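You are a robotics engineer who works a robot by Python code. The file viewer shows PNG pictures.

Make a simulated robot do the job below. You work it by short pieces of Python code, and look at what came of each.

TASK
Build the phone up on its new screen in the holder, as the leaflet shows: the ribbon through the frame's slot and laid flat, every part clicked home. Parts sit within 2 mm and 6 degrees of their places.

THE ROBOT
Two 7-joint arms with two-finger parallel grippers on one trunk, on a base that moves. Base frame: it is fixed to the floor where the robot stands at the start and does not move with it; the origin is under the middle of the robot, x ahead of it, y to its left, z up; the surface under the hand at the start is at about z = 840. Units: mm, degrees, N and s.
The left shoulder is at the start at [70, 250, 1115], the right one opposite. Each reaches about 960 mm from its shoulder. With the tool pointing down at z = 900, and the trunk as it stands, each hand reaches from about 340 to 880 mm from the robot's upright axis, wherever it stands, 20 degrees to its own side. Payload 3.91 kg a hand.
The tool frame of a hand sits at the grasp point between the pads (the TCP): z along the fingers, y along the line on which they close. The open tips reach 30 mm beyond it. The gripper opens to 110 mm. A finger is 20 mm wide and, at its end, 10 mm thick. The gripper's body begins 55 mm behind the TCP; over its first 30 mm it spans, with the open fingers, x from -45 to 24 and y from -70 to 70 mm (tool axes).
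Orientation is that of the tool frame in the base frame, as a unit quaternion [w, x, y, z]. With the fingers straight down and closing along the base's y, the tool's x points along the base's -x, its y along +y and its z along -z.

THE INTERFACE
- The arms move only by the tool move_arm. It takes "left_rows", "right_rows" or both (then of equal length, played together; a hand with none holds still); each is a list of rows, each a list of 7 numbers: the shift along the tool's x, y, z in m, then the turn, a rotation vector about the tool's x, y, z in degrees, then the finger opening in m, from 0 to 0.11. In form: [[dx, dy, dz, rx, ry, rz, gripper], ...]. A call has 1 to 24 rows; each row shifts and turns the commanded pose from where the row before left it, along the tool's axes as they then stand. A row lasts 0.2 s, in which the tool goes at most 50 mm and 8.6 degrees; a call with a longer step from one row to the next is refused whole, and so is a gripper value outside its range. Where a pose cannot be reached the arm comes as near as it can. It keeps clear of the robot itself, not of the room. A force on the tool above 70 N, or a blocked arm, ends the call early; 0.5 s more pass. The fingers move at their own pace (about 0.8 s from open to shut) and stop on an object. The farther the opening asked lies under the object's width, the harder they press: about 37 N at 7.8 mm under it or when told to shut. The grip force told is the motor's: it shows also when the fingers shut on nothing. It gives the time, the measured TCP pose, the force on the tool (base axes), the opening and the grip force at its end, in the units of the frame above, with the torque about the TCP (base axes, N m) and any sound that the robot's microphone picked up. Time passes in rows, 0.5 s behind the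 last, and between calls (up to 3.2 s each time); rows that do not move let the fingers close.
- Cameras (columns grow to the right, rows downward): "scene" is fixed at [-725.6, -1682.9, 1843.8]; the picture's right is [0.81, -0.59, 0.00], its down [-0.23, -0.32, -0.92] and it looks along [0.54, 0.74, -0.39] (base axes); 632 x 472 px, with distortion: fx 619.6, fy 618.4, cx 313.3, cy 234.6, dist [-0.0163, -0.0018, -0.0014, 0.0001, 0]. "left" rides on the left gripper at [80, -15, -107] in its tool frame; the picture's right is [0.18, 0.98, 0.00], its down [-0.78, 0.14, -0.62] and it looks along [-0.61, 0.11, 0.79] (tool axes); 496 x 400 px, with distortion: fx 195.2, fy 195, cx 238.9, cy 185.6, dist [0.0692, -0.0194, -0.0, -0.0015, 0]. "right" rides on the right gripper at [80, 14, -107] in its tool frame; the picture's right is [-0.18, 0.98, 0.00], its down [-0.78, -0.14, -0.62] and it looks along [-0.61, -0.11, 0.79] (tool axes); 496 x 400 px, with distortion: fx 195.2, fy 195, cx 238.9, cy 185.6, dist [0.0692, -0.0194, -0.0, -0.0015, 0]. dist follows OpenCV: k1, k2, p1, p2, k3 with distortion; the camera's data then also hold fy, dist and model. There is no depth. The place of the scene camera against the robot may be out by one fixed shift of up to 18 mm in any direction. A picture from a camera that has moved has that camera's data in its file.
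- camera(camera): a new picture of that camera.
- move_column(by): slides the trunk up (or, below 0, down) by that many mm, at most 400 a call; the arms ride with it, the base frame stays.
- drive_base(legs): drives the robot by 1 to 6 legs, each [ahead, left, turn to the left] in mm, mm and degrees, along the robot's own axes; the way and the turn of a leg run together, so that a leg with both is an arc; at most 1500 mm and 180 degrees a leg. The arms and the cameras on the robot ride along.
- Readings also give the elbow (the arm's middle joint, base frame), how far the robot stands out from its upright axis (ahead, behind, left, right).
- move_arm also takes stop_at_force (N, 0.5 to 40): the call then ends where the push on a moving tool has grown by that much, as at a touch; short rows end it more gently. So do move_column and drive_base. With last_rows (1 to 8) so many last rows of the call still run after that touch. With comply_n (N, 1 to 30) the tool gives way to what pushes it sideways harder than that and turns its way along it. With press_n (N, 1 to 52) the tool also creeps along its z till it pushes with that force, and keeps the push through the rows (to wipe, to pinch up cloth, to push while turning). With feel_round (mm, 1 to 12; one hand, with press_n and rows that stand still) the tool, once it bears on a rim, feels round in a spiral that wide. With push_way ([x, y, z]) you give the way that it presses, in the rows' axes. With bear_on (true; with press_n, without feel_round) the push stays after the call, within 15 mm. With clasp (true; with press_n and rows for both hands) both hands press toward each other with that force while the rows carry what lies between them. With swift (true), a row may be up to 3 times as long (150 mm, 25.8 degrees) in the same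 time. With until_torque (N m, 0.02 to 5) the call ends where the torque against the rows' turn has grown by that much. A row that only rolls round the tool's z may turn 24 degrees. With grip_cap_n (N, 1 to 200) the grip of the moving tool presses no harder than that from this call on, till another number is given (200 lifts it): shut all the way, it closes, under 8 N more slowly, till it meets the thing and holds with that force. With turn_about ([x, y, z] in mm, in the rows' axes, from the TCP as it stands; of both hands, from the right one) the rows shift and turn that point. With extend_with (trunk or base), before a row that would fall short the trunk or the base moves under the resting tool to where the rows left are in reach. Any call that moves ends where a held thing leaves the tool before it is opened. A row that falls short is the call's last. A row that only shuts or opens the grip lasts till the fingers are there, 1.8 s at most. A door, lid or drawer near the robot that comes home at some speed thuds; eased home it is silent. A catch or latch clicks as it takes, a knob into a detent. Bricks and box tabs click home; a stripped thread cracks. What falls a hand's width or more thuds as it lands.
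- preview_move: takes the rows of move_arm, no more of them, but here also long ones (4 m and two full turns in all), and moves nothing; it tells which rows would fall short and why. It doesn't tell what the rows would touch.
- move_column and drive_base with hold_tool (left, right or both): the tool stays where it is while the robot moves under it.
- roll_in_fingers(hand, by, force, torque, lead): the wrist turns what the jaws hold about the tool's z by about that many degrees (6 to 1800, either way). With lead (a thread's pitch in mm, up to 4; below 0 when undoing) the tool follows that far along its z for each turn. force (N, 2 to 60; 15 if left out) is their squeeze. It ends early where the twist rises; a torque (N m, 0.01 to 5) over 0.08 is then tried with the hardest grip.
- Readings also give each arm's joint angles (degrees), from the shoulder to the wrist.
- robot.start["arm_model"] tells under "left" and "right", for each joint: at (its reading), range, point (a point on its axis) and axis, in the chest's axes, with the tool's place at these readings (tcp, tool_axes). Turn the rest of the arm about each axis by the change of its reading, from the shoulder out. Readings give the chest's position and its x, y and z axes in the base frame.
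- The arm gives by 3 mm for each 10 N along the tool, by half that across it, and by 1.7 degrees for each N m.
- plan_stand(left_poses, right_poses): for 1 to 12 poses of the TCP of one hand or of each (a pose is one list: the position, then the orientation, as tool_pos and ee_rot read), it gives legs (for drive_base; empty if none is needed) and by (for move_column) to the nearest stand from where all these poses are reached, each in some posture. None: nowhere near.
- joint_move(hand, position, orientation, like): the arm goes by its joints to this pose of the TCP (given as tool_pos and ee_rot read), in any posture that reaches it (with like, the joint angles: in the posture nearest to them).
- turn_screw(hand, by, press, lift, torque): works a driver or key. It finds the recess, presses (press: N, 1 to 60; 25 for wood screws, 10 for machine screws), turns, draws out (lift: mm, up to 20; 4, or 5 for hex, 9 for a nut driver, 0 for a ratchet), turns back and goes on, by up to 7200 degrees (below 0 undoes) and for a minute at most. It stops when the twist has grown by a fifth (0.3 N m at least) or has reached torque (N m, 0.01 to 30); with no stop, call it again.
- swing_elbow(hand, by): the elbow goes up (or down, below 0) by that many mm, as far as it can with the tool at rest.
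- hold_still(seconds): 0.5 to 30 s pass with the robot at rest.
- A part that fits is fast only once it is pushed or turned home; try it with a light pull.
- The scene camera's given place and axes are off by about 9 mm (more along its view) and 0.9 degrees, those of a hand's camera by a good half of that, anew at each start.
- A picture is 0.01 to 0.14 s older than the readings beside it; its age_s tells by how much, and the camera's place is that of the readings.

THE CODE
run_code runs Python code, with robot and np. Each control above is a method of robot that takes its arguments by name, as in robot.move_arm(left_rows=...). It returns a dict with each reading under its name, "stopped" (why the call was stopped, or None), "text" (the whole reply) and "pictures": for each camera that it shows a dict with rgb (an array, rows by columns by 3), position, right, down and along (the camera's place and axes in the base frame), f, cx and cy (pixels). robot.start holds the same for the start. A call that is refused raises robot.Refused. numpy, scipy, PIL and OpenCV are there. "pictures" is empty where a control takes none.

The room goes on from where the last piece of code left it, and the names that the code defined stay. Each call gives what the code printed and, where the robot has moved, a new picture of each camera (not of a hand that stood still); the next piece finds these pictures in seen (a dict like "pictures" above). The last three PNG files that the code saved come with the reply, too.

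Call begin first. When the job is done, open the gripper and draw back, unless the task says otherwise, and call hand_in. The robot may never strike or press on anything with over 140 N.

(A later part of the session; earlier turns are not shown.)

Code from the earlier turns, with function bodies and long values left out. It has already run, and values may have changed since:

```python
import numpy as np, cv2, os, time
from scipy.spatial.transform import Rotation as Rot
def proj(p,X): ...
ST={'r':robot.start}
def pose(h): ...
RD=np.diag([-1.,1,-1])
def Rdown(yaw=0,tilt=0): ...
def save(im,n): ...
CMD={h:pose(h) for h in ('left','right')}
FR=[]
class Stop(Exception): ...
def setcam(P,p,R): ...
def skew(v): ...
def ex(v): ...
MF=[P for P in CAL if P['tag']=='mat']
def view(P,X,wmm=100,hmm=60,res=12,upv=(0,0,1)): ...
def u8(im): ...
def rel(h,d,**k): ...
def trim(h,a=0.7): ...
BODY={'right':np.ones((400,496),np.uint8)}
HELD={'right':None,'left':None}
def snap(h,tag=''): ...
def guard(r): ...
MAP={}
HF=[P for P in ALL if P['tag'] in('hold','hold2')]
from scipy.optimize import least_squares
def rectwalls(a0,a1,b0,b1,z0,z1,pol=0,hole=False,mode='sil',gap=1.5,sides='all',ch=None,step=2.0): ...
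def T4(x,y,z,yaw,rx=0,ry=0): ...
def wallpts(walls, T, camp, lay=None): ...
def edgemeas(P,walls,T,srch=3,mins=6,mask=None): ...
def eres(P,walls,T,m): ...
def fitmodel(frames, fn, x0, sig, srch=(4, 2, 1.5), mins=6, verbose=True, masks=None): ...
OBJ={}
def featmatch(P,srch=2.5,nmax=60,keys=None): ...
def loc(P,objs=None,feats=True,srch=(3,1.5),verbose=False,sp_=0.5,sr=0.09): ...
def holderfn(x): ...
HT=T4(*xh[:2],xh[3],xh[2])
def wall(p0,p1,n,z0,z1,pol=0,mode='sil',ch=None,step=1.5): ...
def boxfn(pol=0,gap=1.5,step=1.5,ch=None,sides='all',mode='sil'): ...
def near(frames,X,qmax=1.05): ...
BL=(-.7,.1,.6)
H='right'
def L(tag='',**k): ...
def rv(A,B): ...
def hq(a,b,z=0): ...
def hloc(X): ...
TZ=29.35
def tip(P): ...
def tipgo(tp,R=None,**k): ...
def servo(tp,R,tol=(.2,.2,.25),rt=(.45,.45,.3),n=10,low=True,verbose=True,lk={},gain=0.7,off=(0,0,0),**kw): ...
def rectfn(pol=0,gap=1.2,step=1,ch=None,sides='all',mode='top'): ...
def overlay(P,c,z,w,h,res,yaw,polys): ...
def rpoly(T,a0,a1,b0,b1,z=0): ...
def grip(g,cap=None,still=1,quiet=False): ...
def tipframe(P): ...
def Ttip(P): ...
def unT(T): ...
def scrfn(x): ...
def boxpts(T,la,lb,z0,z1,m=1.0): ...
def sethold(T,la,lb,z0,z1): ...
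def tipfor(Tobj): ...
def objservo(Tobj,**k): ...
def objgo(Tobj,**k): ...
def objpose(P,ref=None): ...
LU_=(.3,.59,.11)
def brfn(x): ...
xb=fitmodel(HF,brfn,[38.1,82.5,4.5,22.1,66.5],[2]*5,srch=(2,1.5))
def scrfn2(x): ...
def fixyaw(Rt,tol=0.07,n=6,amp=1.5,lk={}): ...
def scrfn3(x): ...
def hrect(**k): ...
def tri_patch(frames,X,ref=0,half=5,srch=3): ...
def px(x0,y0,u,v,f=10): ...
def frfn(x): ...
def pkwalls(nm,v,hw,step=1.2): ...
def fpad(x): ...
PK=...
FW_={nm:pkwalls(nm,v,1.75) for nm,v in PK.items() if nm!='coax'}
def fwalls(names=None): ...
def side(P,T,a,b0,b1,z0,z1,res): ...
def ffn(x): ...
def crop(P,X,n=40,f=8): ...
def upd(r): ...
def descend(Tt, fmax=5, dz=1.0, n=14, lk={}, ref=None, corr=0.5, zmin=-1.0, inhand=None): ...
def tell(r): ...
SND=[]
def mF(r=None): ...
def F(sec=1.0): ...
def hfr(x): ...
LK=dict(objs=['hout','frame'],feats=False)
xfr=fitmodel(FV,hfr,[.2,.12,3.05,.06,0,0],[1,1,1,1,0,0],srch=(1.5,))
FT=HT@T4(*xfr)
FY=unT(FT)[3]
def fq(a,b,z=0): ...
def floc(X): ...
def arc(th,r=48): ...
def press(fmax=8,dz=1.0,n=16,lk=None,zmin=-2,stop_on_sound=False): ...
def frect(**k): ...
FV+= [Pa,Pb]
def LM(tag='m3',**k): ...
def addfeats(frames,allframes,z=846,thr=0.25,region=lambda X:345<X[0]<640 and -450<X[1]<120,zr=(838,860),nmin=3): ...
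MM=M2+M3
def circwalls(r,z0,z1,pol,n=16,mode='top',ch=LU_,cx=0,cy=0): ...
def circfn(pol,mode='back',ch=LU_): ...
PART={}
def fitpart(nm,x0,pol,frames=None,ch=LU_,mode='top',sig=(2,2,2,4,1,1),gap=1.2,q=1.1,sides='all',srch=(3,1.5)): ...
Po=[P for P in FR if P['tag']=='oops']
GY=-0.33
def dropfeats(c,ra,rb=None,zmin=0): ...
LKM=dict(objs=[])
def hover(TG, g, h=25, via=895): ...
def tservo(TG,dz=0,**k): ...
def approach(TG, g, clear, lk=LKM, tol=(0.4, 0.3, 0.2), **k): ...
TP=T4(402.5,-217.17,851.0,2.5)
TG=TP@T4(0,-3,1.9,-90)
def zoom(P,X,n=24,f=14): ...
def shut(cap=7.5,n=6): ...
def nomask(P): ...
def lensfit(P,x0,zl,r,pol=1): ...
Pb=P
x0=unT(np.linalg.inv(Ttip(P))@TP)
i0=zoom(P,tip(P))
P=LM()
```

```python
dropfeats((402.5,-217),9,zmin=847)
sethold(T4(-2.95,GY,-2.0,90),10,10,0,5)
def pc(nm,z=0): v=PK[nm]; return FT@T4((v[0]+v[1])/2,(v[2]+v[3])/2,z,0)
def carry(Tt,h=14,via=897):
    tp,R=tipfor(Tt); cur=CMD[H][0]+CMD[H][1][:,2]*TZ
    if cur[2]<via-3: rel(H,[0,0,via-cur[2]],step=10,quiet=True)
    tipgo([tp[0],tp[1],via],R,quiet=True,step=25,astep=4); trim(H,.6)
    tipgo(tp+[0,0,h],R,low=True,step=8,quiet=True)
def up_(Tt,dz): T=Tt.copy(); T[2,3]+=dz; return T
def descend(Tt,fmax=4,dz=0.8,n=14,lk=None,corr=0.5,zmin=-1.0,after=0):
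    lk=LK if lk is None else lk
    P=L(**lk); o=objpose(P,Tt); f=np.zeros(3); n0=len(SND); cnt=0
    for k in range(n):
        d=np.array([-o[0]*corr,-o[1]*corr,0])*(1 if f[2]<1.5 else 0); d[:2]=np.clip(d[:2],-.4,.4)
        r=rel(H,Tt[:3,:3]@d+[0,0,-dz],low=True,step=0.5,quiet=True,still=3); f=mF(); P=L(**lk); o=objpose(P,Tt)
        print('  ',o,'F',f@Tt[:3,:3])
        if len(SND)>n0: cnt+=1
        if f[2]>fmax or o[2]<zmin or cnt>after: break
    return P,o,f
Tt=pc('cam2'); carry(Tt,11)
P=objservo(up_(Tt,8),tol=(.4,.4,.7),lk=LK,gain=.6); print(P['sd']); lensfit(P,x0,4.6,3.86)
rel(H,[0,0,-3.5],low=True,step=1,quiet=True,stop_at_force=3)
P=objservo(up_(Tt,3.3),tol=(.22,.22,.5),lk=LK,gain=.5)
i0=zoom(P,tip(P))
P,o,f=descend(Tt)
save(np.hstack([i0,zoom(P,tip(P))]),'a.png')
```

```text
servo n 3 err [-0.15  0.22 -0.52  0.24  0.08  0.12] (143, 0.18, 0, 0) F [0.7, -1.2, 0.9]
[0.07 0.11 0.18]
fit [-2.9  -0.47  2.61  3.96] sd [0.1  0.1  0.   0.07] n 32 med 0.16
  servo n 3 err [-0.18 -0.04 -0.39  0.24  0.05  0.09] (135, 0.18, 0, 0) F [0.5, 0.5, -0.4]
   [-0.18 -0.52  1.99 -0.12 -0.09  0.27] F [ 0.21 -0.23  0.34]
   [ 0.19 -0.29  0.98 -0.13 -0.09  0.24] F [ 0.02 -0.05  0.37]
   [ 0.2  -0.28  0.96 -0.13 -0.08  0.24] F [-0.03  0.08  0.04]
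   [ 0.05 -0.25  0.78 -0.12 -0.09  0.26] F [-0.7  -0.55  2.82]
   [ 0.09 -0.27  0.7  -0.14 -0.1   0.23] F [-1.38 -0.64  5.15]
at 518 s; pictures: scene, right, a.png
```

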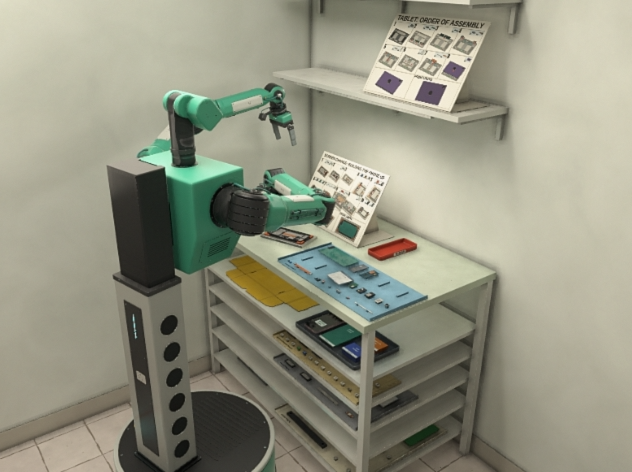

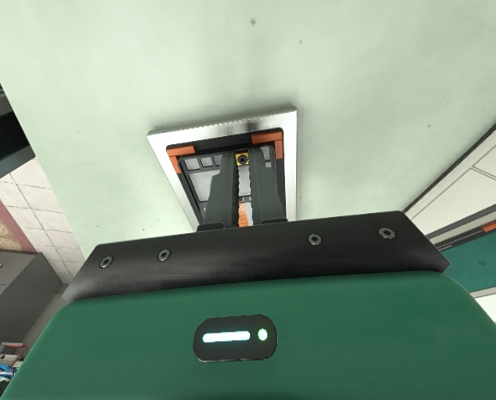

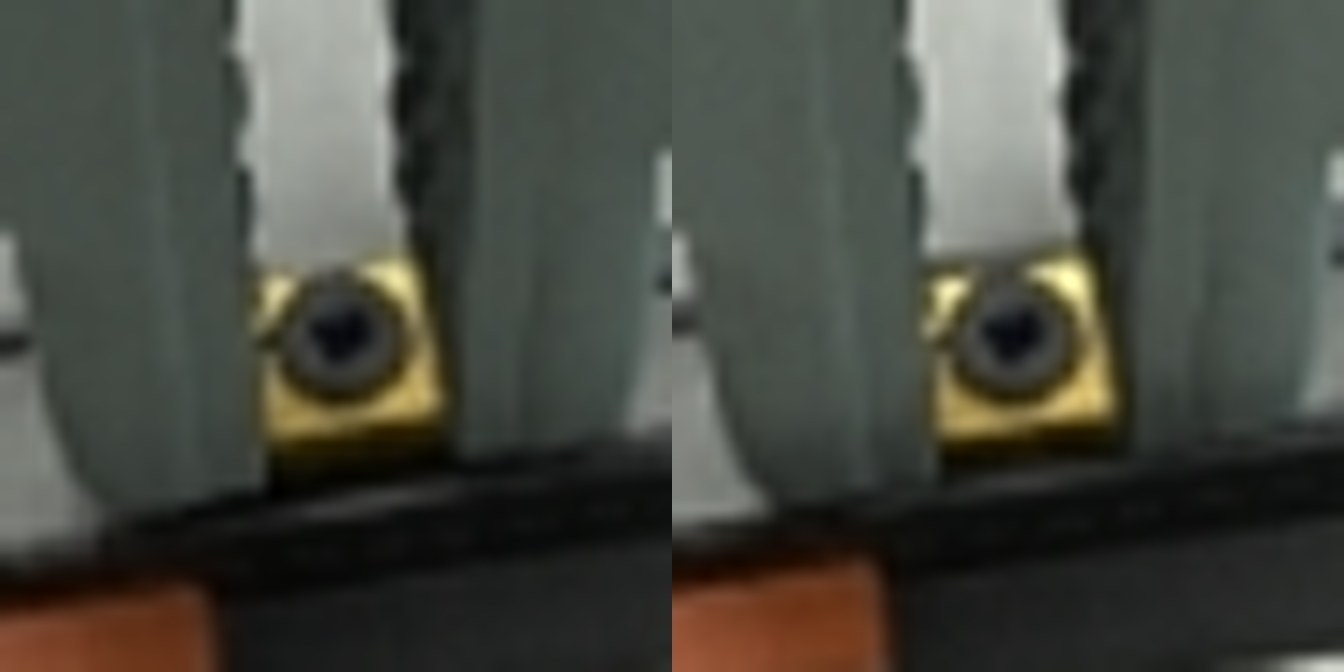

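```python
P,o,f=descend(Tt,fmax=12,n=6,corr=0); lensfit(P,x0,4.6,3.86)
save(zoom(P,tip(P)),'a.png')
```

```text
[ 0.12 -0.17  0.8  -0.19 -0.22  0.14] F [-0.49 -2.14  7.64]
   [ 0.14 -0.17  0.78 -0.17 -0.21  0.21] F [-0.36 -2.96  6.94]
   [ 0.16 -0.16  0.78 -0.16 -0.21  0.21] F [-0.69 -3.31  9.57]
   [ 0.16 -0.21  0.72 -0.13 -0.11  0.17] F [ 0.85 -0.73 11.17]
   [ 0.17 -0.18  0.72 -0.13 -0.09  0.25] F [-1.52 -1.67 13.08]
fit [-2.96 -0.46  2.61  3.92] sd [0.1  0.09 0.   0.07] n 30 med 0.12
at 523 s; pictures: scene, a.png
```

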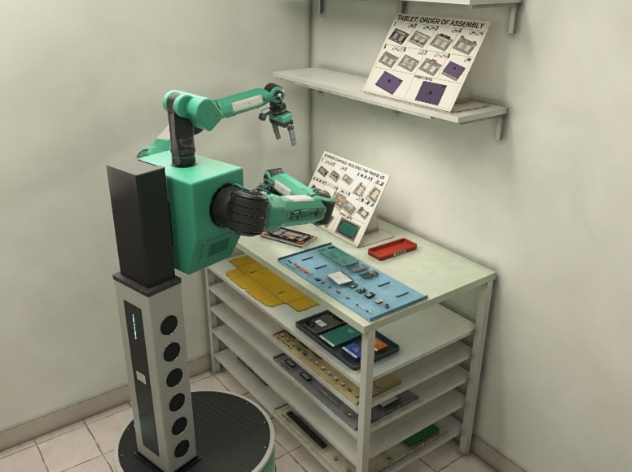

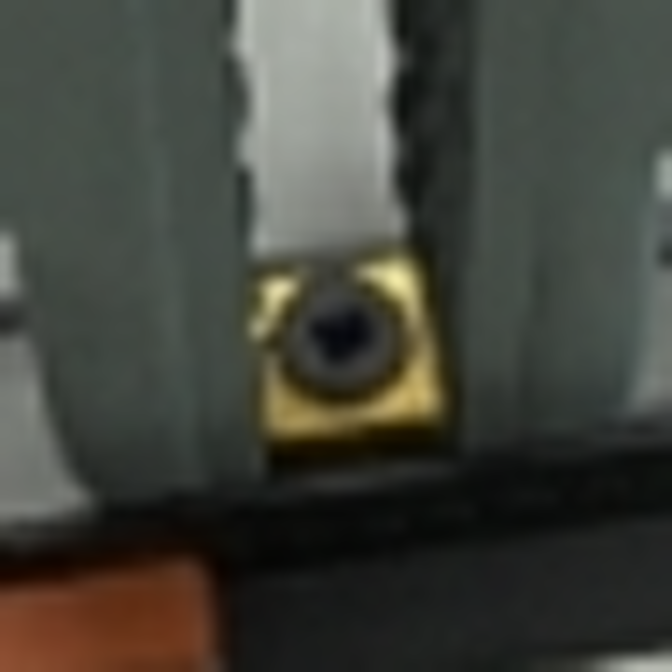

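```python
print([np.round(floc(tip(dict(p=Q['pm'],R=Q['Rm']))),2) for Q in FR[-7:]], floc(tip(P)))
rel(H,[0,0,3.0],low=True,step=0.7,quiet=True,still=3); print(mF())
grip(14,still=3); P=L(**LK); print(floc(tip(P)),mF()); i0=zoom(P,tip(P))
HELD[H]=None
rel(H,[0,0,15],low=True,step=2,quiet=True)
tipgo(fq(12,45,20),Rdown(FY-90),g=110,low=True,quiet=True,still=1); V1=L('c2',**LK)
tipgo(fq(25,72,22),Rdown(FY),quiet=True,still=1); V2=L('c2',**LK); print(V1['q'],V2['q'])
def flens(frames,a,b,z,r,pol=1):
    return fitmodel(frames,lambda x:(circwalls(x[3],0,0,pol),FT@T4(x[0],x[1],x[2],0)),[a,b,z,r],[2,2,2,.3],srch=(3,1.5),mins=3)
flens([V1,V2],12.9,72.5,4.7,3.9)
save(np.hstack([i0,zoom(V1,Tt[:3,3]),zoom(V2,Tt[:3,3])]),'a.png')
```

```text
[array([13.78, 70.03,  2.53]), array([13.78, 70.03,  2.53]), array([13.77, 70.11,  2.52]), array([13.79, 70.13,  2.53]), array([13.81, 70.18,  2.53]), array([14.31, 69.84,  2.24]), array([14.37, 69.9 ,  2.23])] [13.4  69.36  2.72]
[-0.52 -1.63  6.46]
grip w 14.2 gf 0.1 F [-0.5, -0.3, -0.5]
[13.47 69.4   2.96] [-0.12 -0.13  0.31]
(516, 0.15, 0, 0) (632, 0.11, 0, 0)
fit [12.99 72.44  4.05  3.86] sd [0.07 0.07 0.21 0.04] n 64 med 0.08
at 532 s; pictures: scene, right
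```

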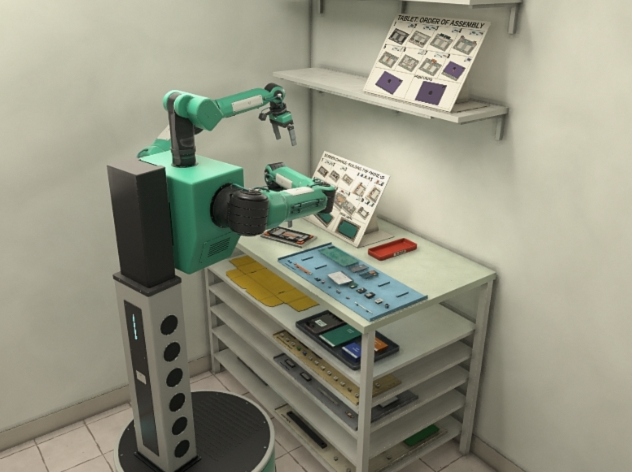

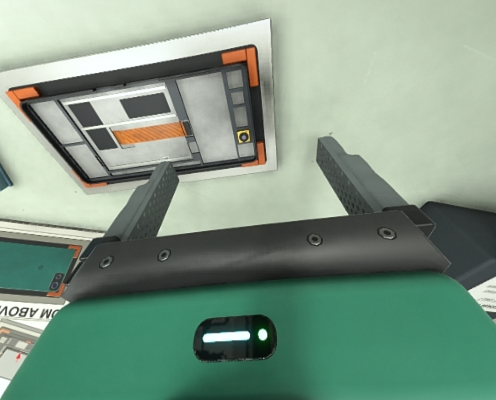

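```python
print(SND)
tipgo(fq(25,20,22),quiet=True,still=1); V3=L('c2',**LK)
tipgo(fq(45,110,22),quiet=True,still=1); V4=L('c2',**LK)
def flens(frames,a,b,z,r,pol=1,mode='back'):
    return fitmodel(frames,lambda x:(circwalls(x[3],0,0,pol,mode=mode),FT@T4(x[0],x[1],x[2],0)),[a,b,z,r],[2,2,2,.05],srch=(3,1.5),mins=3)
flens([V1,V2,V3,V4],12.9,72.5,4.7,3.86)
fitmodel([V1,V2,V3,V4],frect(pol=-1,gap=1.2,ch=LU_),[12.9,72.5,3.4,0,9.4,9.4],[1,1,1,3,.5,.5],srch=(2,1.5))
save(np.hstack([view(Q,Tt[:3,3]+[0,0,3],25,25,15) for Q in (V1,V2,V3,V4)]),'a.png')
```

```text
[]
fit [12.99 72.51  4.36  3.85] sd [0.07 0.06 0.22 0.04] n 63 med 0.11
fit [12.88 72.48  3.73 -0.02  9.85  9.65] sd [0.06 0.05 0.14 0.73 0.09 0.09] n 125 med 0.15
at 534 s; pictures: scene, right, a.png
```

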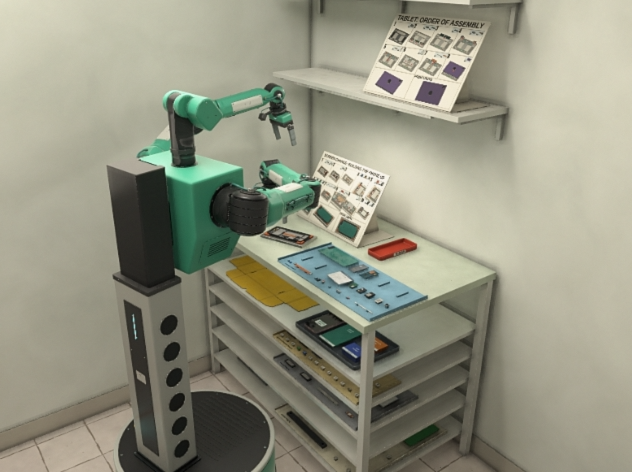

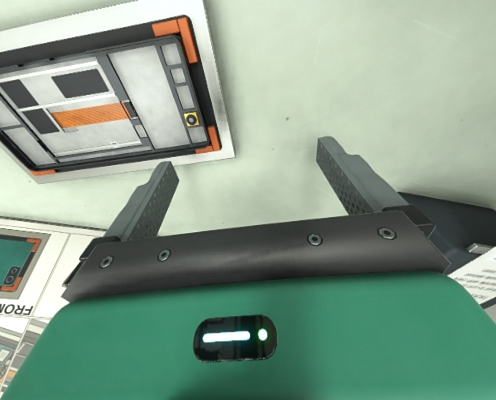

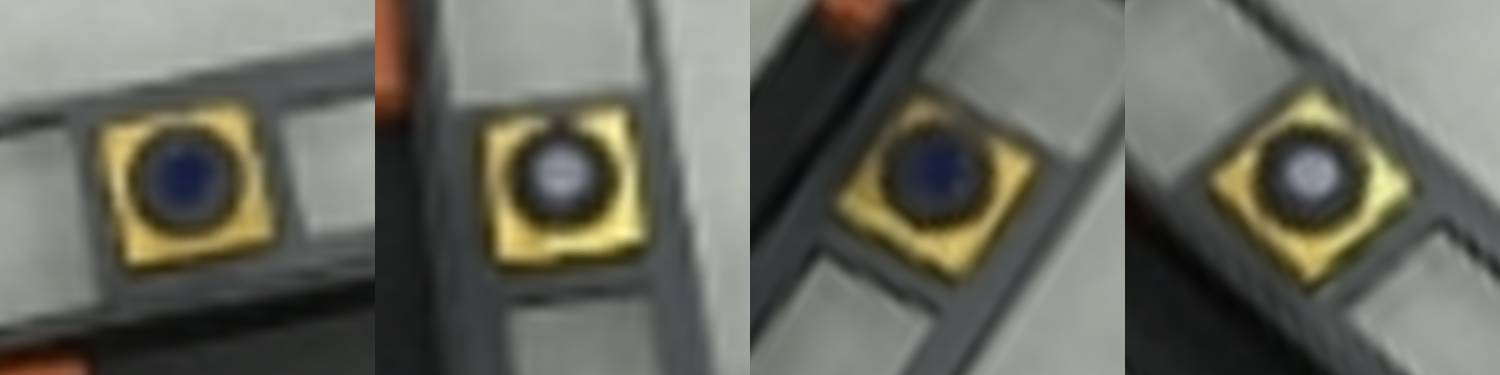

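```python
_cam=robot.camera
def _snap0(h,tag=''):
    r=robot.camera(camera=h); P=dict(r['pictures'][h])
    if r['text'].strip()!='taken': print('   cam text:',r['text'])
    P['h']=h;P['tag']=tag;P['tp'],P['tR']=pose(h);P['cmd']=CMD[h];P['w']=ST['r'][h+'_gripper_width'];P['j']=ST['r'].get(h+'_joint angles');P['chest']=ST['r'].get('chest position')
    P['id']=len(FR);FR.append(P); return P
def shutfree():
    for k in range(5):
        r=grip(0,20,still=3,quiet=True)
        if r[H+'_gripper_width']<0.3: return
    raise Stop('not shut')
shutfree()
tipgo(fq(12.9,69.5,22),Rdown(FY-90),quiet=True); trim(H,.6); tipgo(fq(12.9,69.5,10),low=True,step=6,quiet=True)
P=servo(fq(12.9,69.3,8),Rdown(FY-90),tol=(.5,.6,.7),lk=LK)
P=press(18,dz=1.2,stop_on_sound=True)
```

```text
servo n 3 err [ 0.23  0.02  0.26 -0.1   0.39 -0.02] (177, 0.18, 0, 0) F [0.4, 0.5, -0.5]
   [12.32 69.5   6.4 ] F [ 0.05  0.17 -0.03]
   [13.3  69.13  5.22] F [0.08 0.16 0.55]
   >> heard: snap
   [13.35 69.37  5.48] F [-0.58 -0.4   3.09]
at 548 s; pictures: scene, right
```

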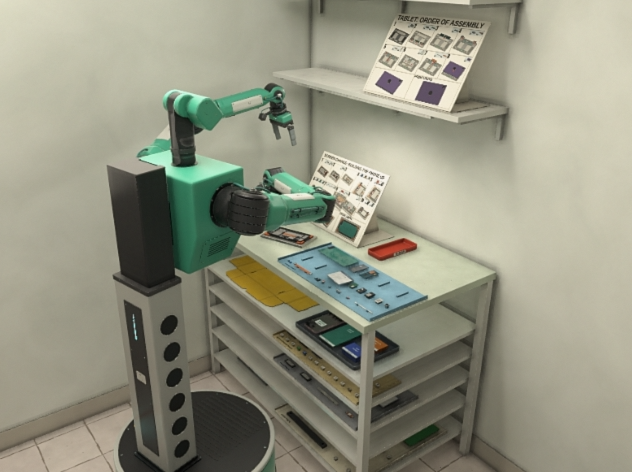

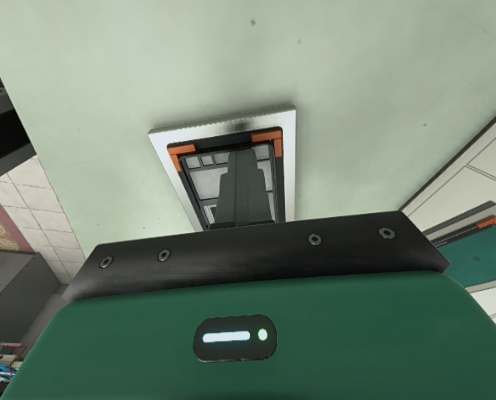

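```python
rel(H,[0,0,-1.2],low=True,step=.6,quiet=True,still=3); print(mF())
rel(H,[0,0,40],step=6,quiet=True)
del FW_['cam2']; OBJ['frame']=(fwalls(),FT)
C1=[]
tipgo([469,-410,895],Rdown(-90),g=60,quiet=True); trim(H,.6)
for tp,yaw in [((469,-405,876),-90),((469,-445,876),-90),((455,-425,876),0),((500,-420,876),0)]:
    tipgo(tp,Rdown(yaw),quiet=True,still=1); C1.append(LM()); print(C1[-1]['q'],end='')
MM+=C1
x1=fitpart('cam1',[469.05,-424.6,854.6,1,12.8,12.8],1,ch=BL,mode='back',sig=(1,1,1,3,.3,.3),srch=(2,1.5))
x1=fitpart('cam1',[469.05,-424.6,854.6,1,12.8,12.8],0,mode='top',sig=(1,1,1,3,.3,.3),srch=(2,1.5))
xl=fitmodel(near(MM,(468,-426,856)),circfn(1),[469.3,-425.5,856.5,5.1],[2,2,2,1],srch=(3,1.5))
xl=fitmodel(near(MM,(468,-426,856)),lambda x:(circwalls(x[3],x[4],0,1,mode='sil'),T4(x[0],x[1],x[2],0)),list(xl)+[-1.3],[2,2,2,1,1],srch=(2,1.5))
save(np.hstack([view(Q,(469,-424.6,854),25,25,15) for Q in C1]),'a.png')
```

```text
[0.48 0.   4.58]
(0, 0, 35, 0.12)(0, 0, 20, 0.13)(0, 0, 52, 0.09)(0, 0, 49, 0.09)cam1 fit [ 469.14 -424.87  855.12    0.69   13.02   12.81] sd [0.04 0.16 0.16 0.45 0.1  0.3 ] n 198 med 0.07
cam1 fit [ 469.01 -424.5   854.31    1.2    12.37   12.03] sd [0.04 0.06 0.12 0.44 0.07 0.08] n 330 med 0.25
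fit [ 469.14 -424.77  856.39    5.02] sd [0.05 0.06 0.26 0.07] n 114 med 0.06
fit [ 469.13 -424.75  856.44    5.01   -1.18] sd [0.04 0.05 0.19 0.05 0.32] n 224 med 0.06
at 562 s; pictures: scene, right, a.png
```

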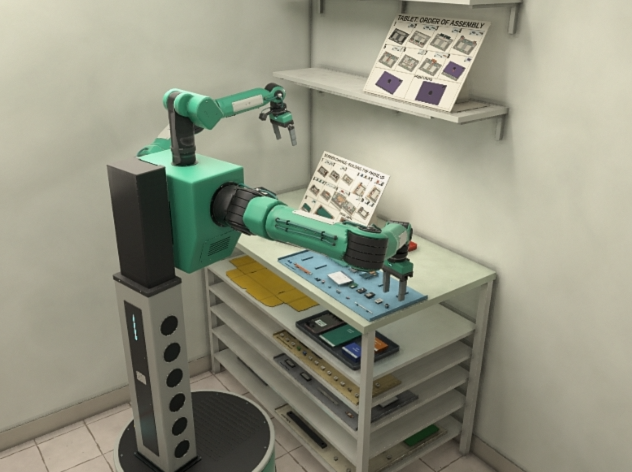

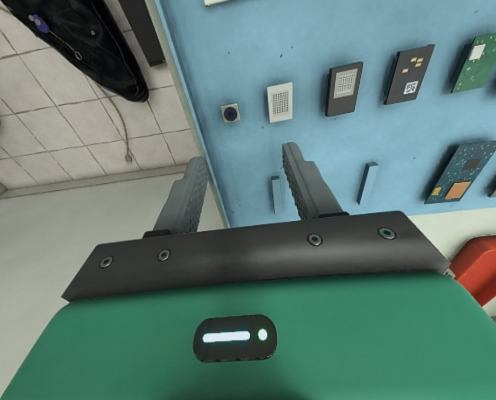

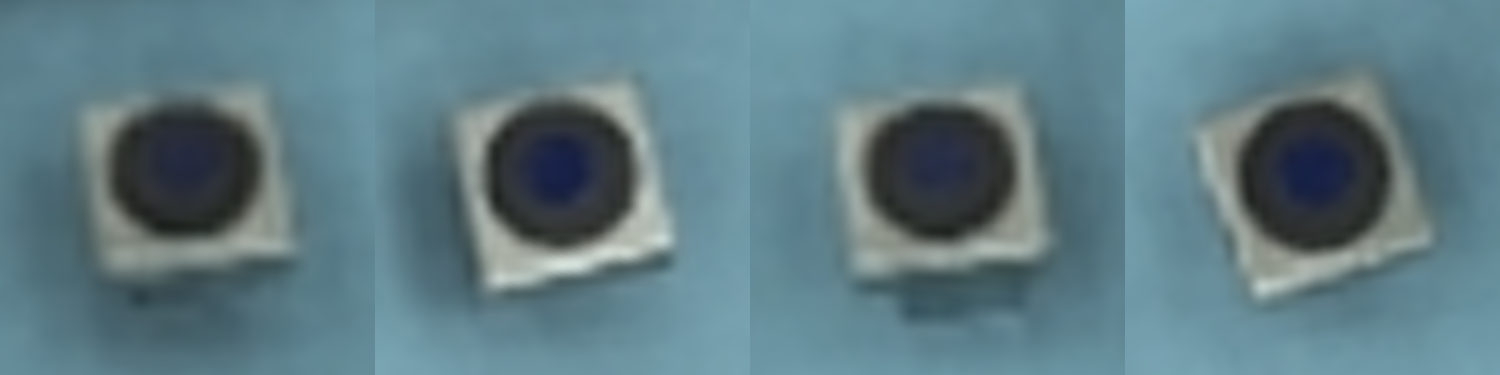

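```python
TP=T4(469.13,-424.75,851.0,0.8); TG=TP@T4(0,0,3.15,-90)
P=approach(TG,19,3.0,tol=(.4,.3,.15))
x0=unT(np.linalg.inv(Ttip(P))@TP); print('before',x0); lensfit(P,x0,5.2,5.05)
shut(7.5); P=LM(); x0=unT(np.linalg.inv(Ttip(P))@TP); print(x0,P['sd']); lensfit(P,x0,5.2,5.05); i0=zoom(P,tip(P))
rel(H,[0,0,4],low=True,step=1,quiet=True); P=LM(); xl=lensfit(P,x0,5.2,5.05); print(ST['r']['right_gripper_width'])
save(np.hstack([i0,zoom(P,tip(P))]),'a.png')
```

```text
servo n 6 err [-0.25 -0.13 -0.04 -0.01  0.2  -0.09] (0, 0, 29, 0.11) F [-0.7, -0.1, 0.3]
before [-0.26 -0.47 -3.19 89.91  0.2   0.01]
fit [-0.26 -0.43  2.01  5.23] sd [0.1  0.09 0.   0.06] n 32 med 0.11
shut w 12.8 gf 7.5 F [ 0.07 -0.26  0.19]
[-0.62  0.01 -2.89 89.78  0.23 -0.15] [0.04 0.03 0.11]
fit [ 0.54 -0.27  2.31  5.37] sd [0.1  0.09 0.   0.07] n 32 med 0.15
fit [ 0.53 -0.34  2.31  5.32] sd [0.1  0.09 0.   0.07] n 32 med 0.13
12.8
at 574 s; pictures: scene, right, a.png
```

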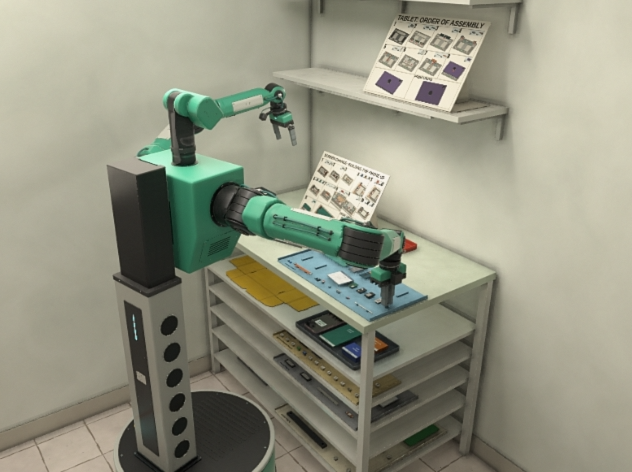

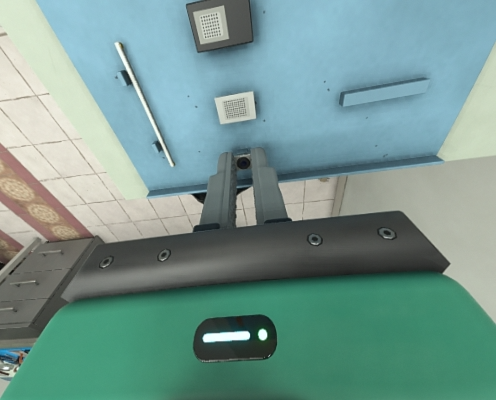

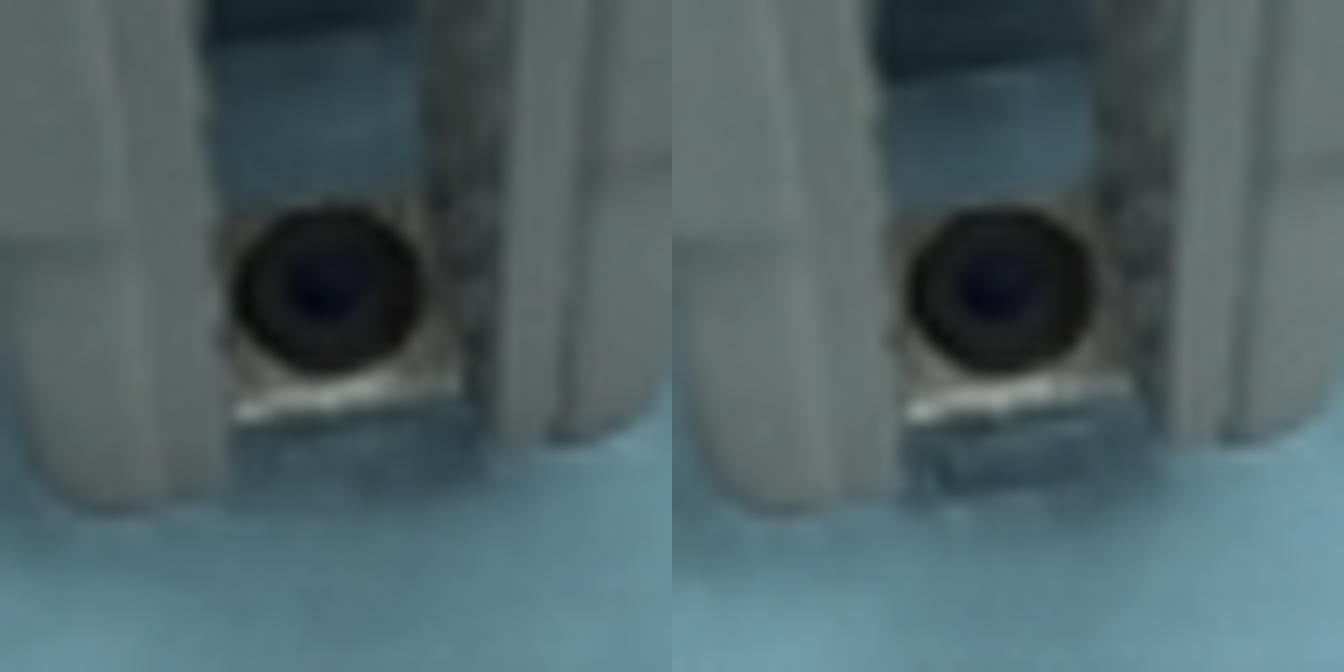

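```python
def touch(fmax=1.5,dz=0.6,n=14,lk=None,verbose=True):
    lk=LKM if lk is None else lk
    for k in range(n):
        rel(H,[0,0,-dz],low=True,step=0.6,quiet=True,still=4); f=mF()
        if f[2]>fmax: break
    P=L(**lk)
    if verbose: print('touch tip',tip(P),'F',f,'steps',k+1,P['sd'])
    return P
dropfeats((469,-425),11,zmin=847)
rel(H,[0,0,-2],low=True,step=1,quiet=True)
P=touch(1.8); x0[2]=851.0-tip(P)[2]; print(x0); lensfit(P,x0,5.2,5.05)
rel(H,[0,0,6],low=True,step=1.5,quiet=True); P=LM(); xl=lensfit(P,x0,5.2,5.05)
```

```text
touch tip [ 469.54 -424.76  853.63] F [ 0.43 -0.97  2.72] steps 7 [0.04 0.02 0.1 ]
[-0.62  0.01 -2.63 89.78  0.23 -0.15]
fit [ 0.36 -0.3   2.57  5.31] sd [0.1  0.09 0.   0.07] n 32 med 0.14
fit [ 0.37 -0.31  2.57  5.31] sd [0.1  0.09 0.   0.07] n 32 med 0.16
at 585 s; pictures: scene
```

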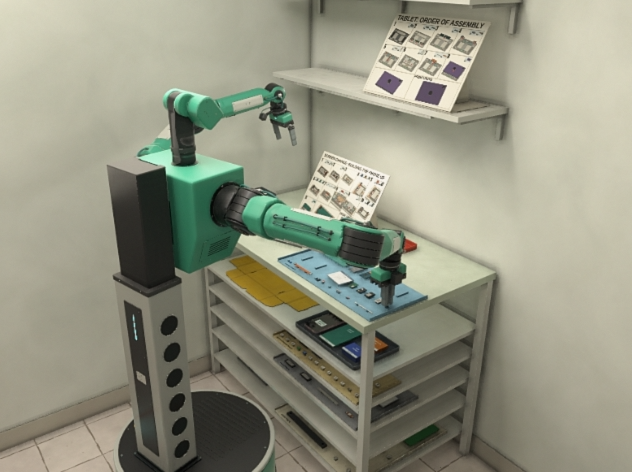

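```python
sethold(T4(0.25,GY,-2.63,90),13,13,0,5.5)
Tt=pc('cam1'); carry(Tt,10)
P=objservo(up_(Tt,7),tol=(.4,.4,.7),lk=LK,gain=.6); xl=lensfit(P,x0,5.2,5.05)
xb_=fitmodel([nomask(P)],rectfn(0,1.5,1,sides=('a0','a1')),[.25,GY,-2.63+4.2,0,12.8,10],[1,0,0,0,1,0],srch=(2,1.5))
save(zoom(P,tip(P)),'a.png')
```

```text
servo n 5 err [ 0.35 -0.4   0.38 -0.16 -0.34  0.18] (154, 0.27, 0, 0) F [-0.3, -0.8, 0.1]
fit [ 0.26 -0.35  2.57  5.23] sd [0.1  0.09 0.   0.07] n 32 med 0.15
fit [ 0.04 -0.33  1.57  0.   11.87 10.  ] sd [0.12 0.   0.   0.   0.24 0.  ] n 15 med 0.13
at 598 s; pictures: scene, right, a.png
```

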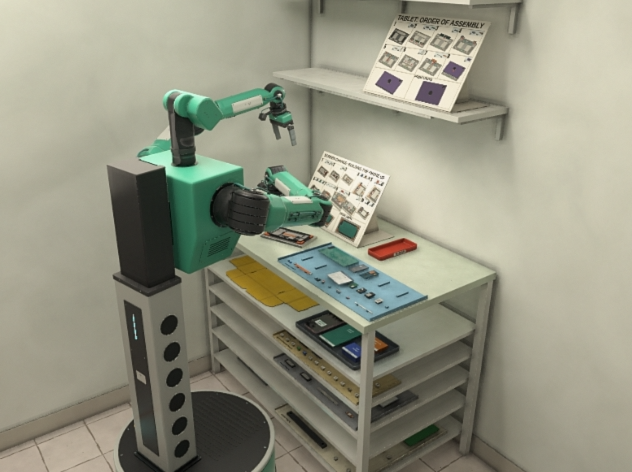

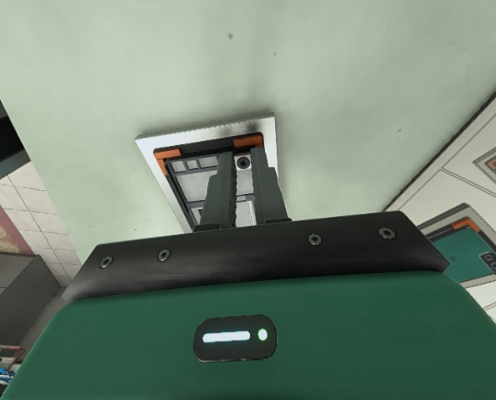

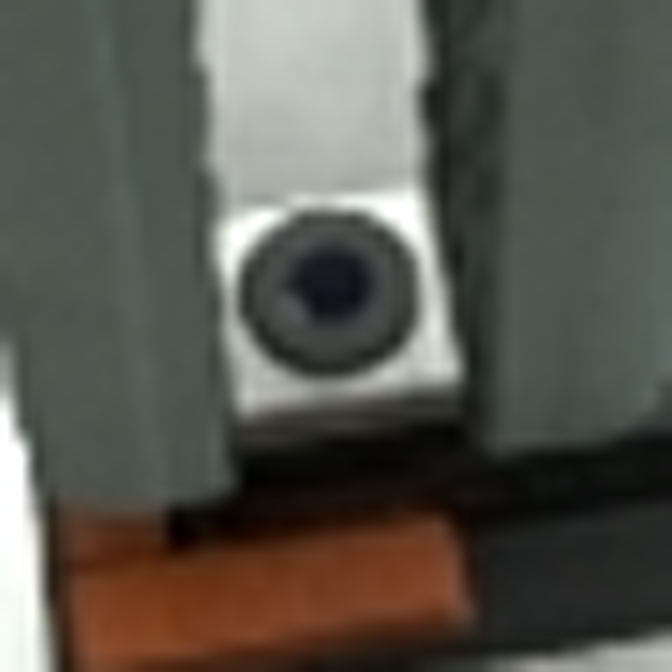

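```python
def diag(P,objs,name='a.png',f=5,box=None):
    im=u8(cv2.resize(P['rgb'],None,fx=f,fy=f,interpolation=cv2.INTER_CUBIC)); al=[]
    for k in objs:
        w,T=OBJ[k]; m=edgemeas(P,w,T,1.5); uv=proj(P,m['X'])
        for i in sorted(set(m['I'][m['ok']])):
            s_=m['ok']&(m['I']==i); print(k,w[i]['p0'].round(1),w[i]['p1'].round(1),'n',s_.sum(),'off %.2f'%np.median(m['off'][s_]))
        for q,o in zip(uv[m['ok']],m['off'][m['ok']]): cv2.circle(im,tuple(int(x) for x in (q+.5)*f),2,(255,0,0) if abs(o)>.35 else (0,255,0),-1); al.append(q)
    al=np.array(al); x0,y0=np.maximum(al.min(0)-10,0).astype(int); x1,y1=(al.max(0)+10).astype(int)
    save(im[y0*f:y1*f,x0*f:x1*f][::-1,::-1],name)
diag(P,['hout','frame'],f=7)
```

```text
hout [-45.2 -61.6] [-45.2  61.6] n 16 off -0.30
hout [-17.2  89.6] [17.2 89.6] n 12 off 0.04
hout [ 55.1 -95.8] [55.1 95.8] n 6 off 0.03
hout [-55.1 -95.8] [-55.1  95.8] n 23 off -0.35
hout [-52.1  98.8] [52.1 98.8] n 27 off 0.81
frame [-9.9 69. ] [-9.9 76. ] n 6 off 0.01
frame [-11.8  69.5] [-11.8  75.5] n 5 off 0.16
frame [-20.4  69.5] [-20.4  75.5] n 5 off 0.02
frame [-19.   68.2] [-13.1  68.2] n 5 off -0.31
frame [-22.8  68.5] [-22.8  76.4] n 7 off 0.26
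frame [-33.3  68.5] [-33.3  76.4] n 7 off -0.25
frame [-32.   67.2] [-24.1  67.2] n 7 off -0.22
frame [-34.4  33. ] [-34.4  63. ] n 13 off -0.07
frame [-33.1  64.3] [32.9 64.3] n 8 off 0.41
frame [24.  31.7] [33.  31.7] n 3 off -0.17
frame [22.2 25.6] [22.2 30.4] n 4 off -0.20
at 598 s; pictures: a.png
```

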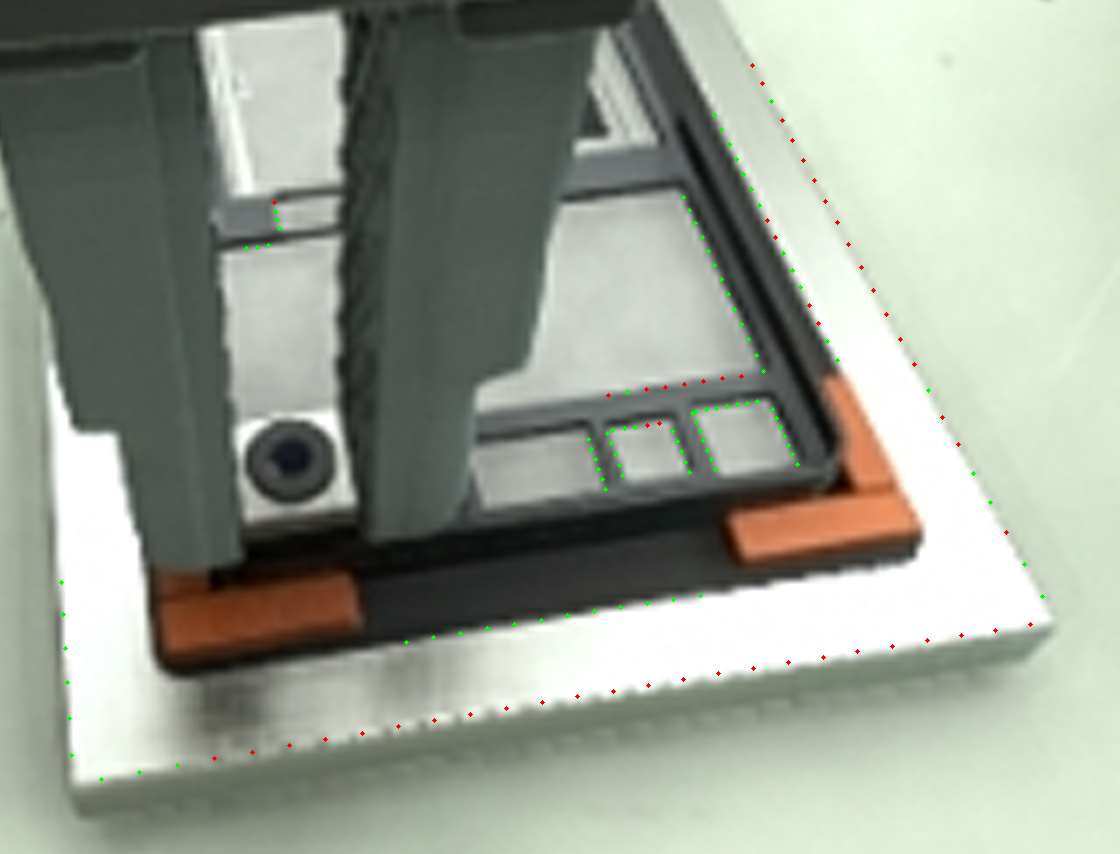

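```python
def wallpts(walls,T,camp,lay=None):
    cl=(np.array(camp)-T[:3,3])@T[:3,:3]; new=lay is None; lay=[] if new else lay; Xs=[];Ts=[];Ns=[];Is=[]
    for i,w in enumerate(walls):
        if new:
            n=max(2,int(np.linalg.norm(w['p1']-w['p0'])/w['step'])+1); vis=(cl[:2]-w['p0'])@w['n']>0
            if (w['mode']=='back' and vis) or (w['mode'] in('front','ftop') and not vis): n=0
            lay.append((n,vis and w['mode'] in('sil','front')))
        n,bot=lay[i]
        if n==0: continue
        t=np.linspace(0,1,n)[:,None]; d=w['p1']-w['p0']
        Xs.append(np.c_[w['p0']+t*d,np.full(n,w['z0'] if bot else w['z1'])])
        if new: Ts.append(np.tile(np.r_[d/np.linalg.norm(d),0],(n,1))); Ns.append(np.tile(np.r_[w['n'],0],(n,1))); Is.append(np.full(n,i))
    X=np.vstack(Xs)@T[:3,:3].T+T[:3,3]
    if not new: return X
    return X,np.vstack(Ts)@T[:3,:3].T,np.vstack(Ns)@T[:3,:3].T,np.concatenate(Is),lay
def br2fn(x):
    ia,ib,h,ea,eb,oa,ob_=x; W=[]; ch=LU_
    for sa in(-1,1):
        for sb in(-1,1):
            W+=[wall((sa*ia,sb*(eb+2)),(sa*ia,sb*(ib-2)),(-sa,0),.9,h,-1,'back',ch,2),wall((sa*(ea+2),sb*ib),(sa*(ia-2),sb*ib),(0,-sb),.9,h,-1,'back',ch,2),
                wall((sa*(ia+2),sb*eb),(sa*(ia+4.5),sb*eb),(0,-sb),.9,h,-1,'top',ch,1),wall((sa*ea,sb*(ib+2)),(sa*ea,sb*(ib+4.5)),(-sa,0),.9,h,-1,'top',ch,1),
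                wall((sa*oa,sb*(eb+2)),(sa*oa,sb*(ob_-2)),(sa,0),.9,h,-1,'ftop',ch,2),wall((sa*(ea+2),sb*ob_),(sa*(oa-2),sb*ob_),(0,sb),.9,h,-1,'ftop',ch,2)]
    return W,HT
OBJ['ring']=(OBJ['holder'][0][4:8],HT)
FV+=[V1,V2,V3,V4]
xb2=fitmodel(HF+FV,br2fn,list(xb)+[43.8,88.2],[.5]*7,srch=(2,1.5)); OBJ['br2']=br2fn(xb2)
LK=dict(objs=['ring','br2','frame'],feats=False)
for Q in (V1,V2,V3,V4): loc(Q,**LK)
fitmodel([V1,V2,V3,V4],hfr,xfr,[1,1,1,1,0,0],srch=(1.5,))
o0=objpose(P,Tt); loc(P,**LK); print(o0,objpose(P,Tt),P['q'],P['sd'])
```

```text
fit [37.98 82.54  4.7  22.02 66.39 43.76 88.  ] sd [0.02 0.03 0.03 0.02 0.02 0.02 0.03] n 1437 med 0.17
fit [0.23 0.1  3.04 0.12 0.   0.  ] sd [0.01 0.02 0.03 0.01 0.   0.  ] n 1521 med 0.09
[ 0.4   0.35  6.62 -0.18  0.34 -0.16] [ 0.42  0.43  6.63 -0.2   0.34 -0.18] (133, 0.17, 0, 0) [0.11 0.21 0.33]
at 598 s; pictures: none, as the robot has not moved
```

```python
def loc(P,objs=None,feats=True,srch=(3,1.5),verbose=False,sp_=0.5,sr=0.09,ztip=None):
    fm=featmatch(P) if feats else []
    FX=np.array([a for a,b in fm]).reshape(-1,3); FU=np.array([b for a,b in fm]).reshape(-1,2)
    ob=[OBJ[k] for k in (OBJ if objs is None else objs)]; y=np.r_[P['p']-P['pm'],Rot.from_matrix(P['R']@P['Rm'].T).as_rotvec(degrees=True)]
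    def ap(y): setcam(P,P['pm']+y[:3],ex(np.radians(y[3:]))@P['Rm'])
    for s_ in srch:
        ms=[edgemeas(P,w,T,s_) for w,T in ob]
        EX=np.vstack([m['X'][m['ok']] for m in ms]+[np.zeros((0,3))]); ET=np.vstack([m['tg'][m['ok']] for m in ms]+[np.zeros((0,2))]); EN=np.vstack([m['n'][m['ok']] for m in ms]+[np.zeros((0,2))])
        def res(y):
            ap(y); e=((proj(P,EX)-ET)*EN).sum(1) if len(EX) else np.zeros(0); g=(proj(P,FX)-FU).ravel() if len(FX) else np.zeros(0); return e,g
        def f(y):
            e,g=res(y); c=max(0.25,s_/6); rb=lambda e:np.sign(e)*c*np.sqrt(np.log1p((e/c)**2))
            return np.r_[rb(e)/0.5,rb(g)/0.15,y[:3]/sp_,y[3:]/sr,0 if ztip is None else (tip(P)[2]-ztip)/0.08]
        o=least_squares(f,y+1e-3,method='lm',max_nfev=150); y=o.x; e,g=res(y)
    C=np.linalg.inv(o.jac.T@o.jac); A=np.c_[np.eye(3),-skew(P['R'][:,2]*30)[0]*np.pi/180]; P['sd']=np.sqrt(np.diag(A@C@A.T))
    P['q']=(len(e),round(float(np.median(np.abs(e))),2) if len(e) else 0,len(fm),round(float(np.median(np.abs(g))),2) if len(g) else 0)
    if verbose: print(P['id'],'d',y,'sd',P['sd'],P['q'])
    return P
def slide(Tt,zt=None,tol=0.18,n=10,fz=1.5,lk=None,gain=0.6):
    # sideways trim while resting lightly on something
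    lk=dict(LK if lk is None else lk); 
    if zt is not None: lk['ztip']=zt
    for k in range(n+1):
        P=L(**lk); o=objpose(P,Tt); f=mF(); print('  ',o,'F',f@Tt[:3,:3])
        if np.abs(o[:2]).max()<tol and f[2]>0.4 or k==n: break
        d=Tt[:3,:3]@np.r_[np.clip(-o[:2]*gain,-.5,.5),0]; d[2]=np.clip((f[2]-fz)*0.2,-.35,.35)
        rel(H,d,low=True,quiet=True,still=4)
    return P,o
P=objservo(up_(Tt,4.8),tol=(.3,.3,.6),lk=LK,gain=.5)
P=touch(1.0,lk=LK); print(floc(tip(P)))
P,o=slide(Tt,FT[2,3]+6.0)
save(zoom(P,tip(P)),'a.png')
```

```text
servo n 5 err [-0.16 -0.24 -0.48 -0.04 -0.27 -0.28] (134, 0.2, 0, 0) F [-0.2, -0.5, -0.2]
touch tip [519.93 290.75 861.91] F [ 0.07 -0.01  1.03] steps 3 [0.1  0.21 0.33]
[26.89 72.58  6.3 ]
   [-0.5  -0.3   3.38  0.28  0.14 -0.11] F [ 0.06 -0.04  1.03]
   [-0.39 -0.18  3.39  0.18  0.21 -0.03] F [-0.56 -0.46  2.72]
   [-0.37 -0.15  3.39  0.18  0.21 -0.02] F [-0.58 -0.38  2.36]
   [-0.37 -0.14  3.39  0.18  0.21 -0.03] F [-0.5  -0.5   2.53]
   [0.22 0.32 3.39 0.22 0.22 0.03] F [-0.07 -0.57  0.62]
   [0.66 0.07 3.38 0.19 0.26 0.01] F [-0.85  0.49  2.58]
   [ 0.49 -0.12  3.38  0.22  0.19 -0.04] F [-0.07  0.38  0.93]
   [ 0.48 -0.14  3.37  0.2   0.19 -0.04] F [ 0.16 -0.14  0.72]
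   [ 0.18  0.17  3.36  0.23  0.17 -0.11] F [ 1.12 -0.79  3.12]
at 612 s; pictures: scene, a.png
```

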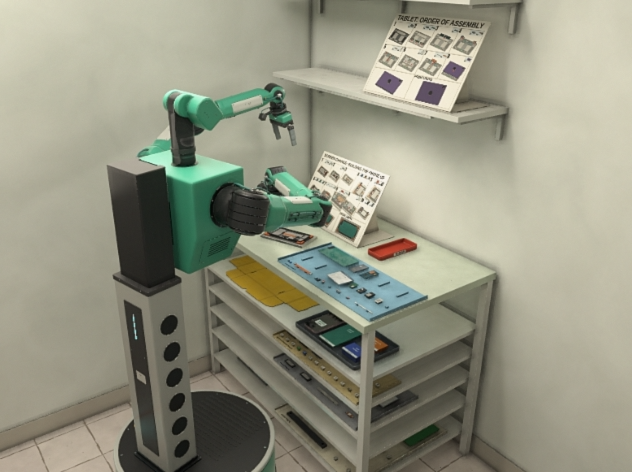

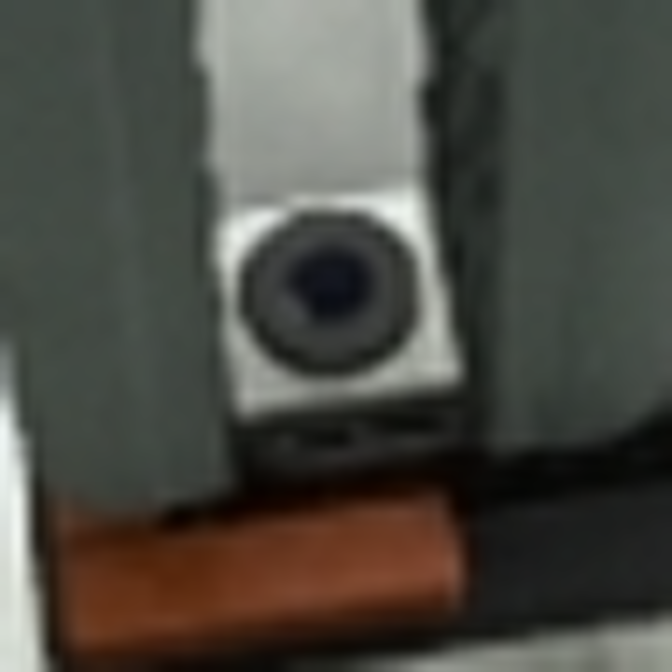

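```python
grip(16.5,still=3); HELD[H]=None; P=L(**LK); i0=view(P,Tt[:3,3]+[0,0,3],25,25,15)
rel(H,[0,0,15],low=True,step=2,quiet=True)
def inspect(a,b,h=20,views=((0,-25,-90),(14,0,0))):
    V=[]
    for da,db,yw in views:
        tipgo(fq(a+da,b+db,h),Rdown(FY+yw),g=70,low=True,quiet=True,still=1,step=25); V.append(L('insp',**LK))
    trim(H,.5); return V
V=inspect(27,72.5)
flens(V,27,72.5,5.4,5.02)
save(np.hstack([i0]+[view(Q,Tt[:3,3]+[0,0,3],25,25,15) for Q in V]),'a.png')
```

```text
grip w 16.2 gf 0.0 F [0.8, -0.1, 3.1]
fit [26.59 72.38  5.18  5.03] sd [0.1  0.11 0.29 0.05] n 32 med 0.07
at 619 s; pictures: scene, right, a.png
```

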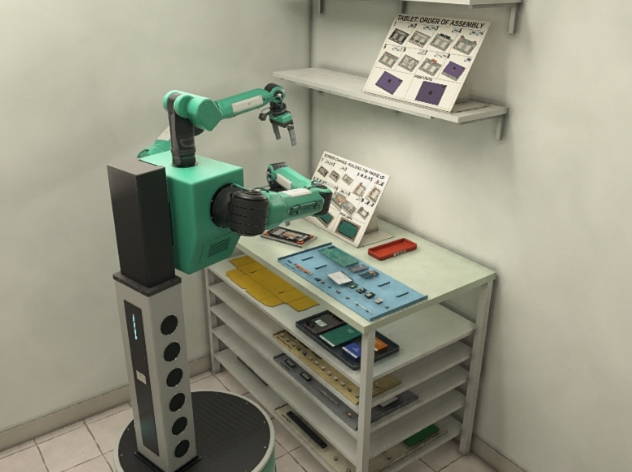

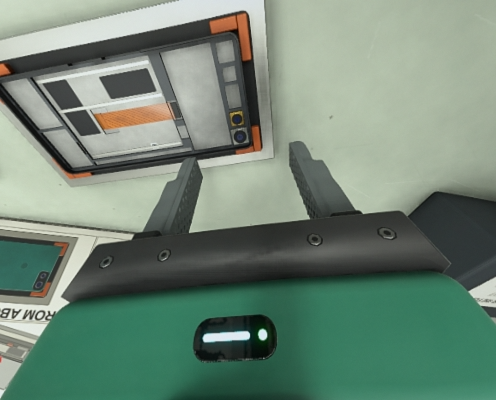

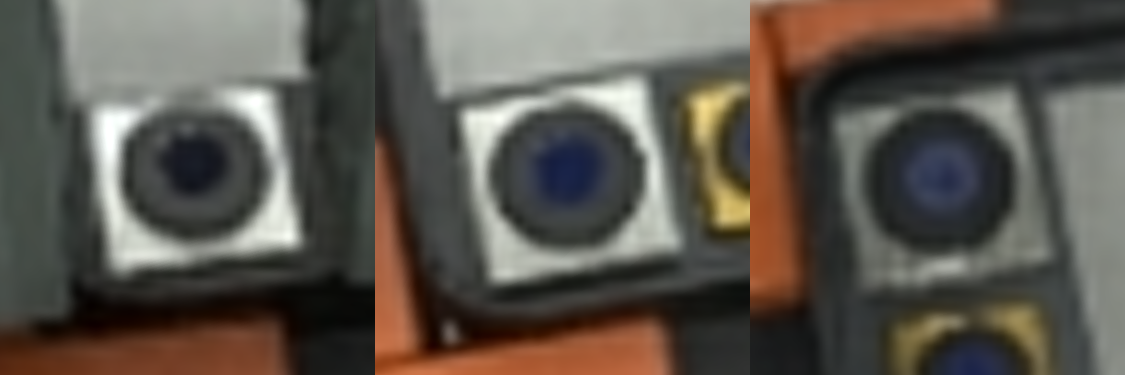

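```python
def click(a,b,z,yaw=-90,g=0,fmax=10,tol=(.6,.6,.8),extra=1):
    if g==0: shutfree()
    tipgo(fq(a,b,max(20,z+12)),Rdown(FY+yaw),g=g,low=True,quiet=True,step=25); trim(H,.6); tipgo(fq(a,b,max(z+4,9)),low=True,step=6,quiet=True)
    P=servo(fq(a,b,max(z+2.5,7.5)),Rdown(FY+yaw),tol=tol,lk=LK,off=(0,GY,0),verbose=False); n0=len(SND)
    P=press(fmax,dz=1.0,stop_on_sound=True)
    ok=len(SND)>n0
    if ok and extra: rel(H,[0,0,-extra],low=True,step=.6,quiet=True,still=3)
    rel(H,[0,0,22],low=True,step=3,quiet=True); print('clicked' if ok else 'NO CLICK'); return ok
del FW_['cam1']; OBJ['frame']=(fwalls(),FT)
click(22.5,68.3,5.4)
```

```text
[23.56 68.28  6.38] F [-0.2   0.15  0.25]
   >> heard: snap
   [23.55 68.16  6.1 ] F [0.94 0.55 1.6 ]
clicked
at 635 s; pictures: scene, right
```

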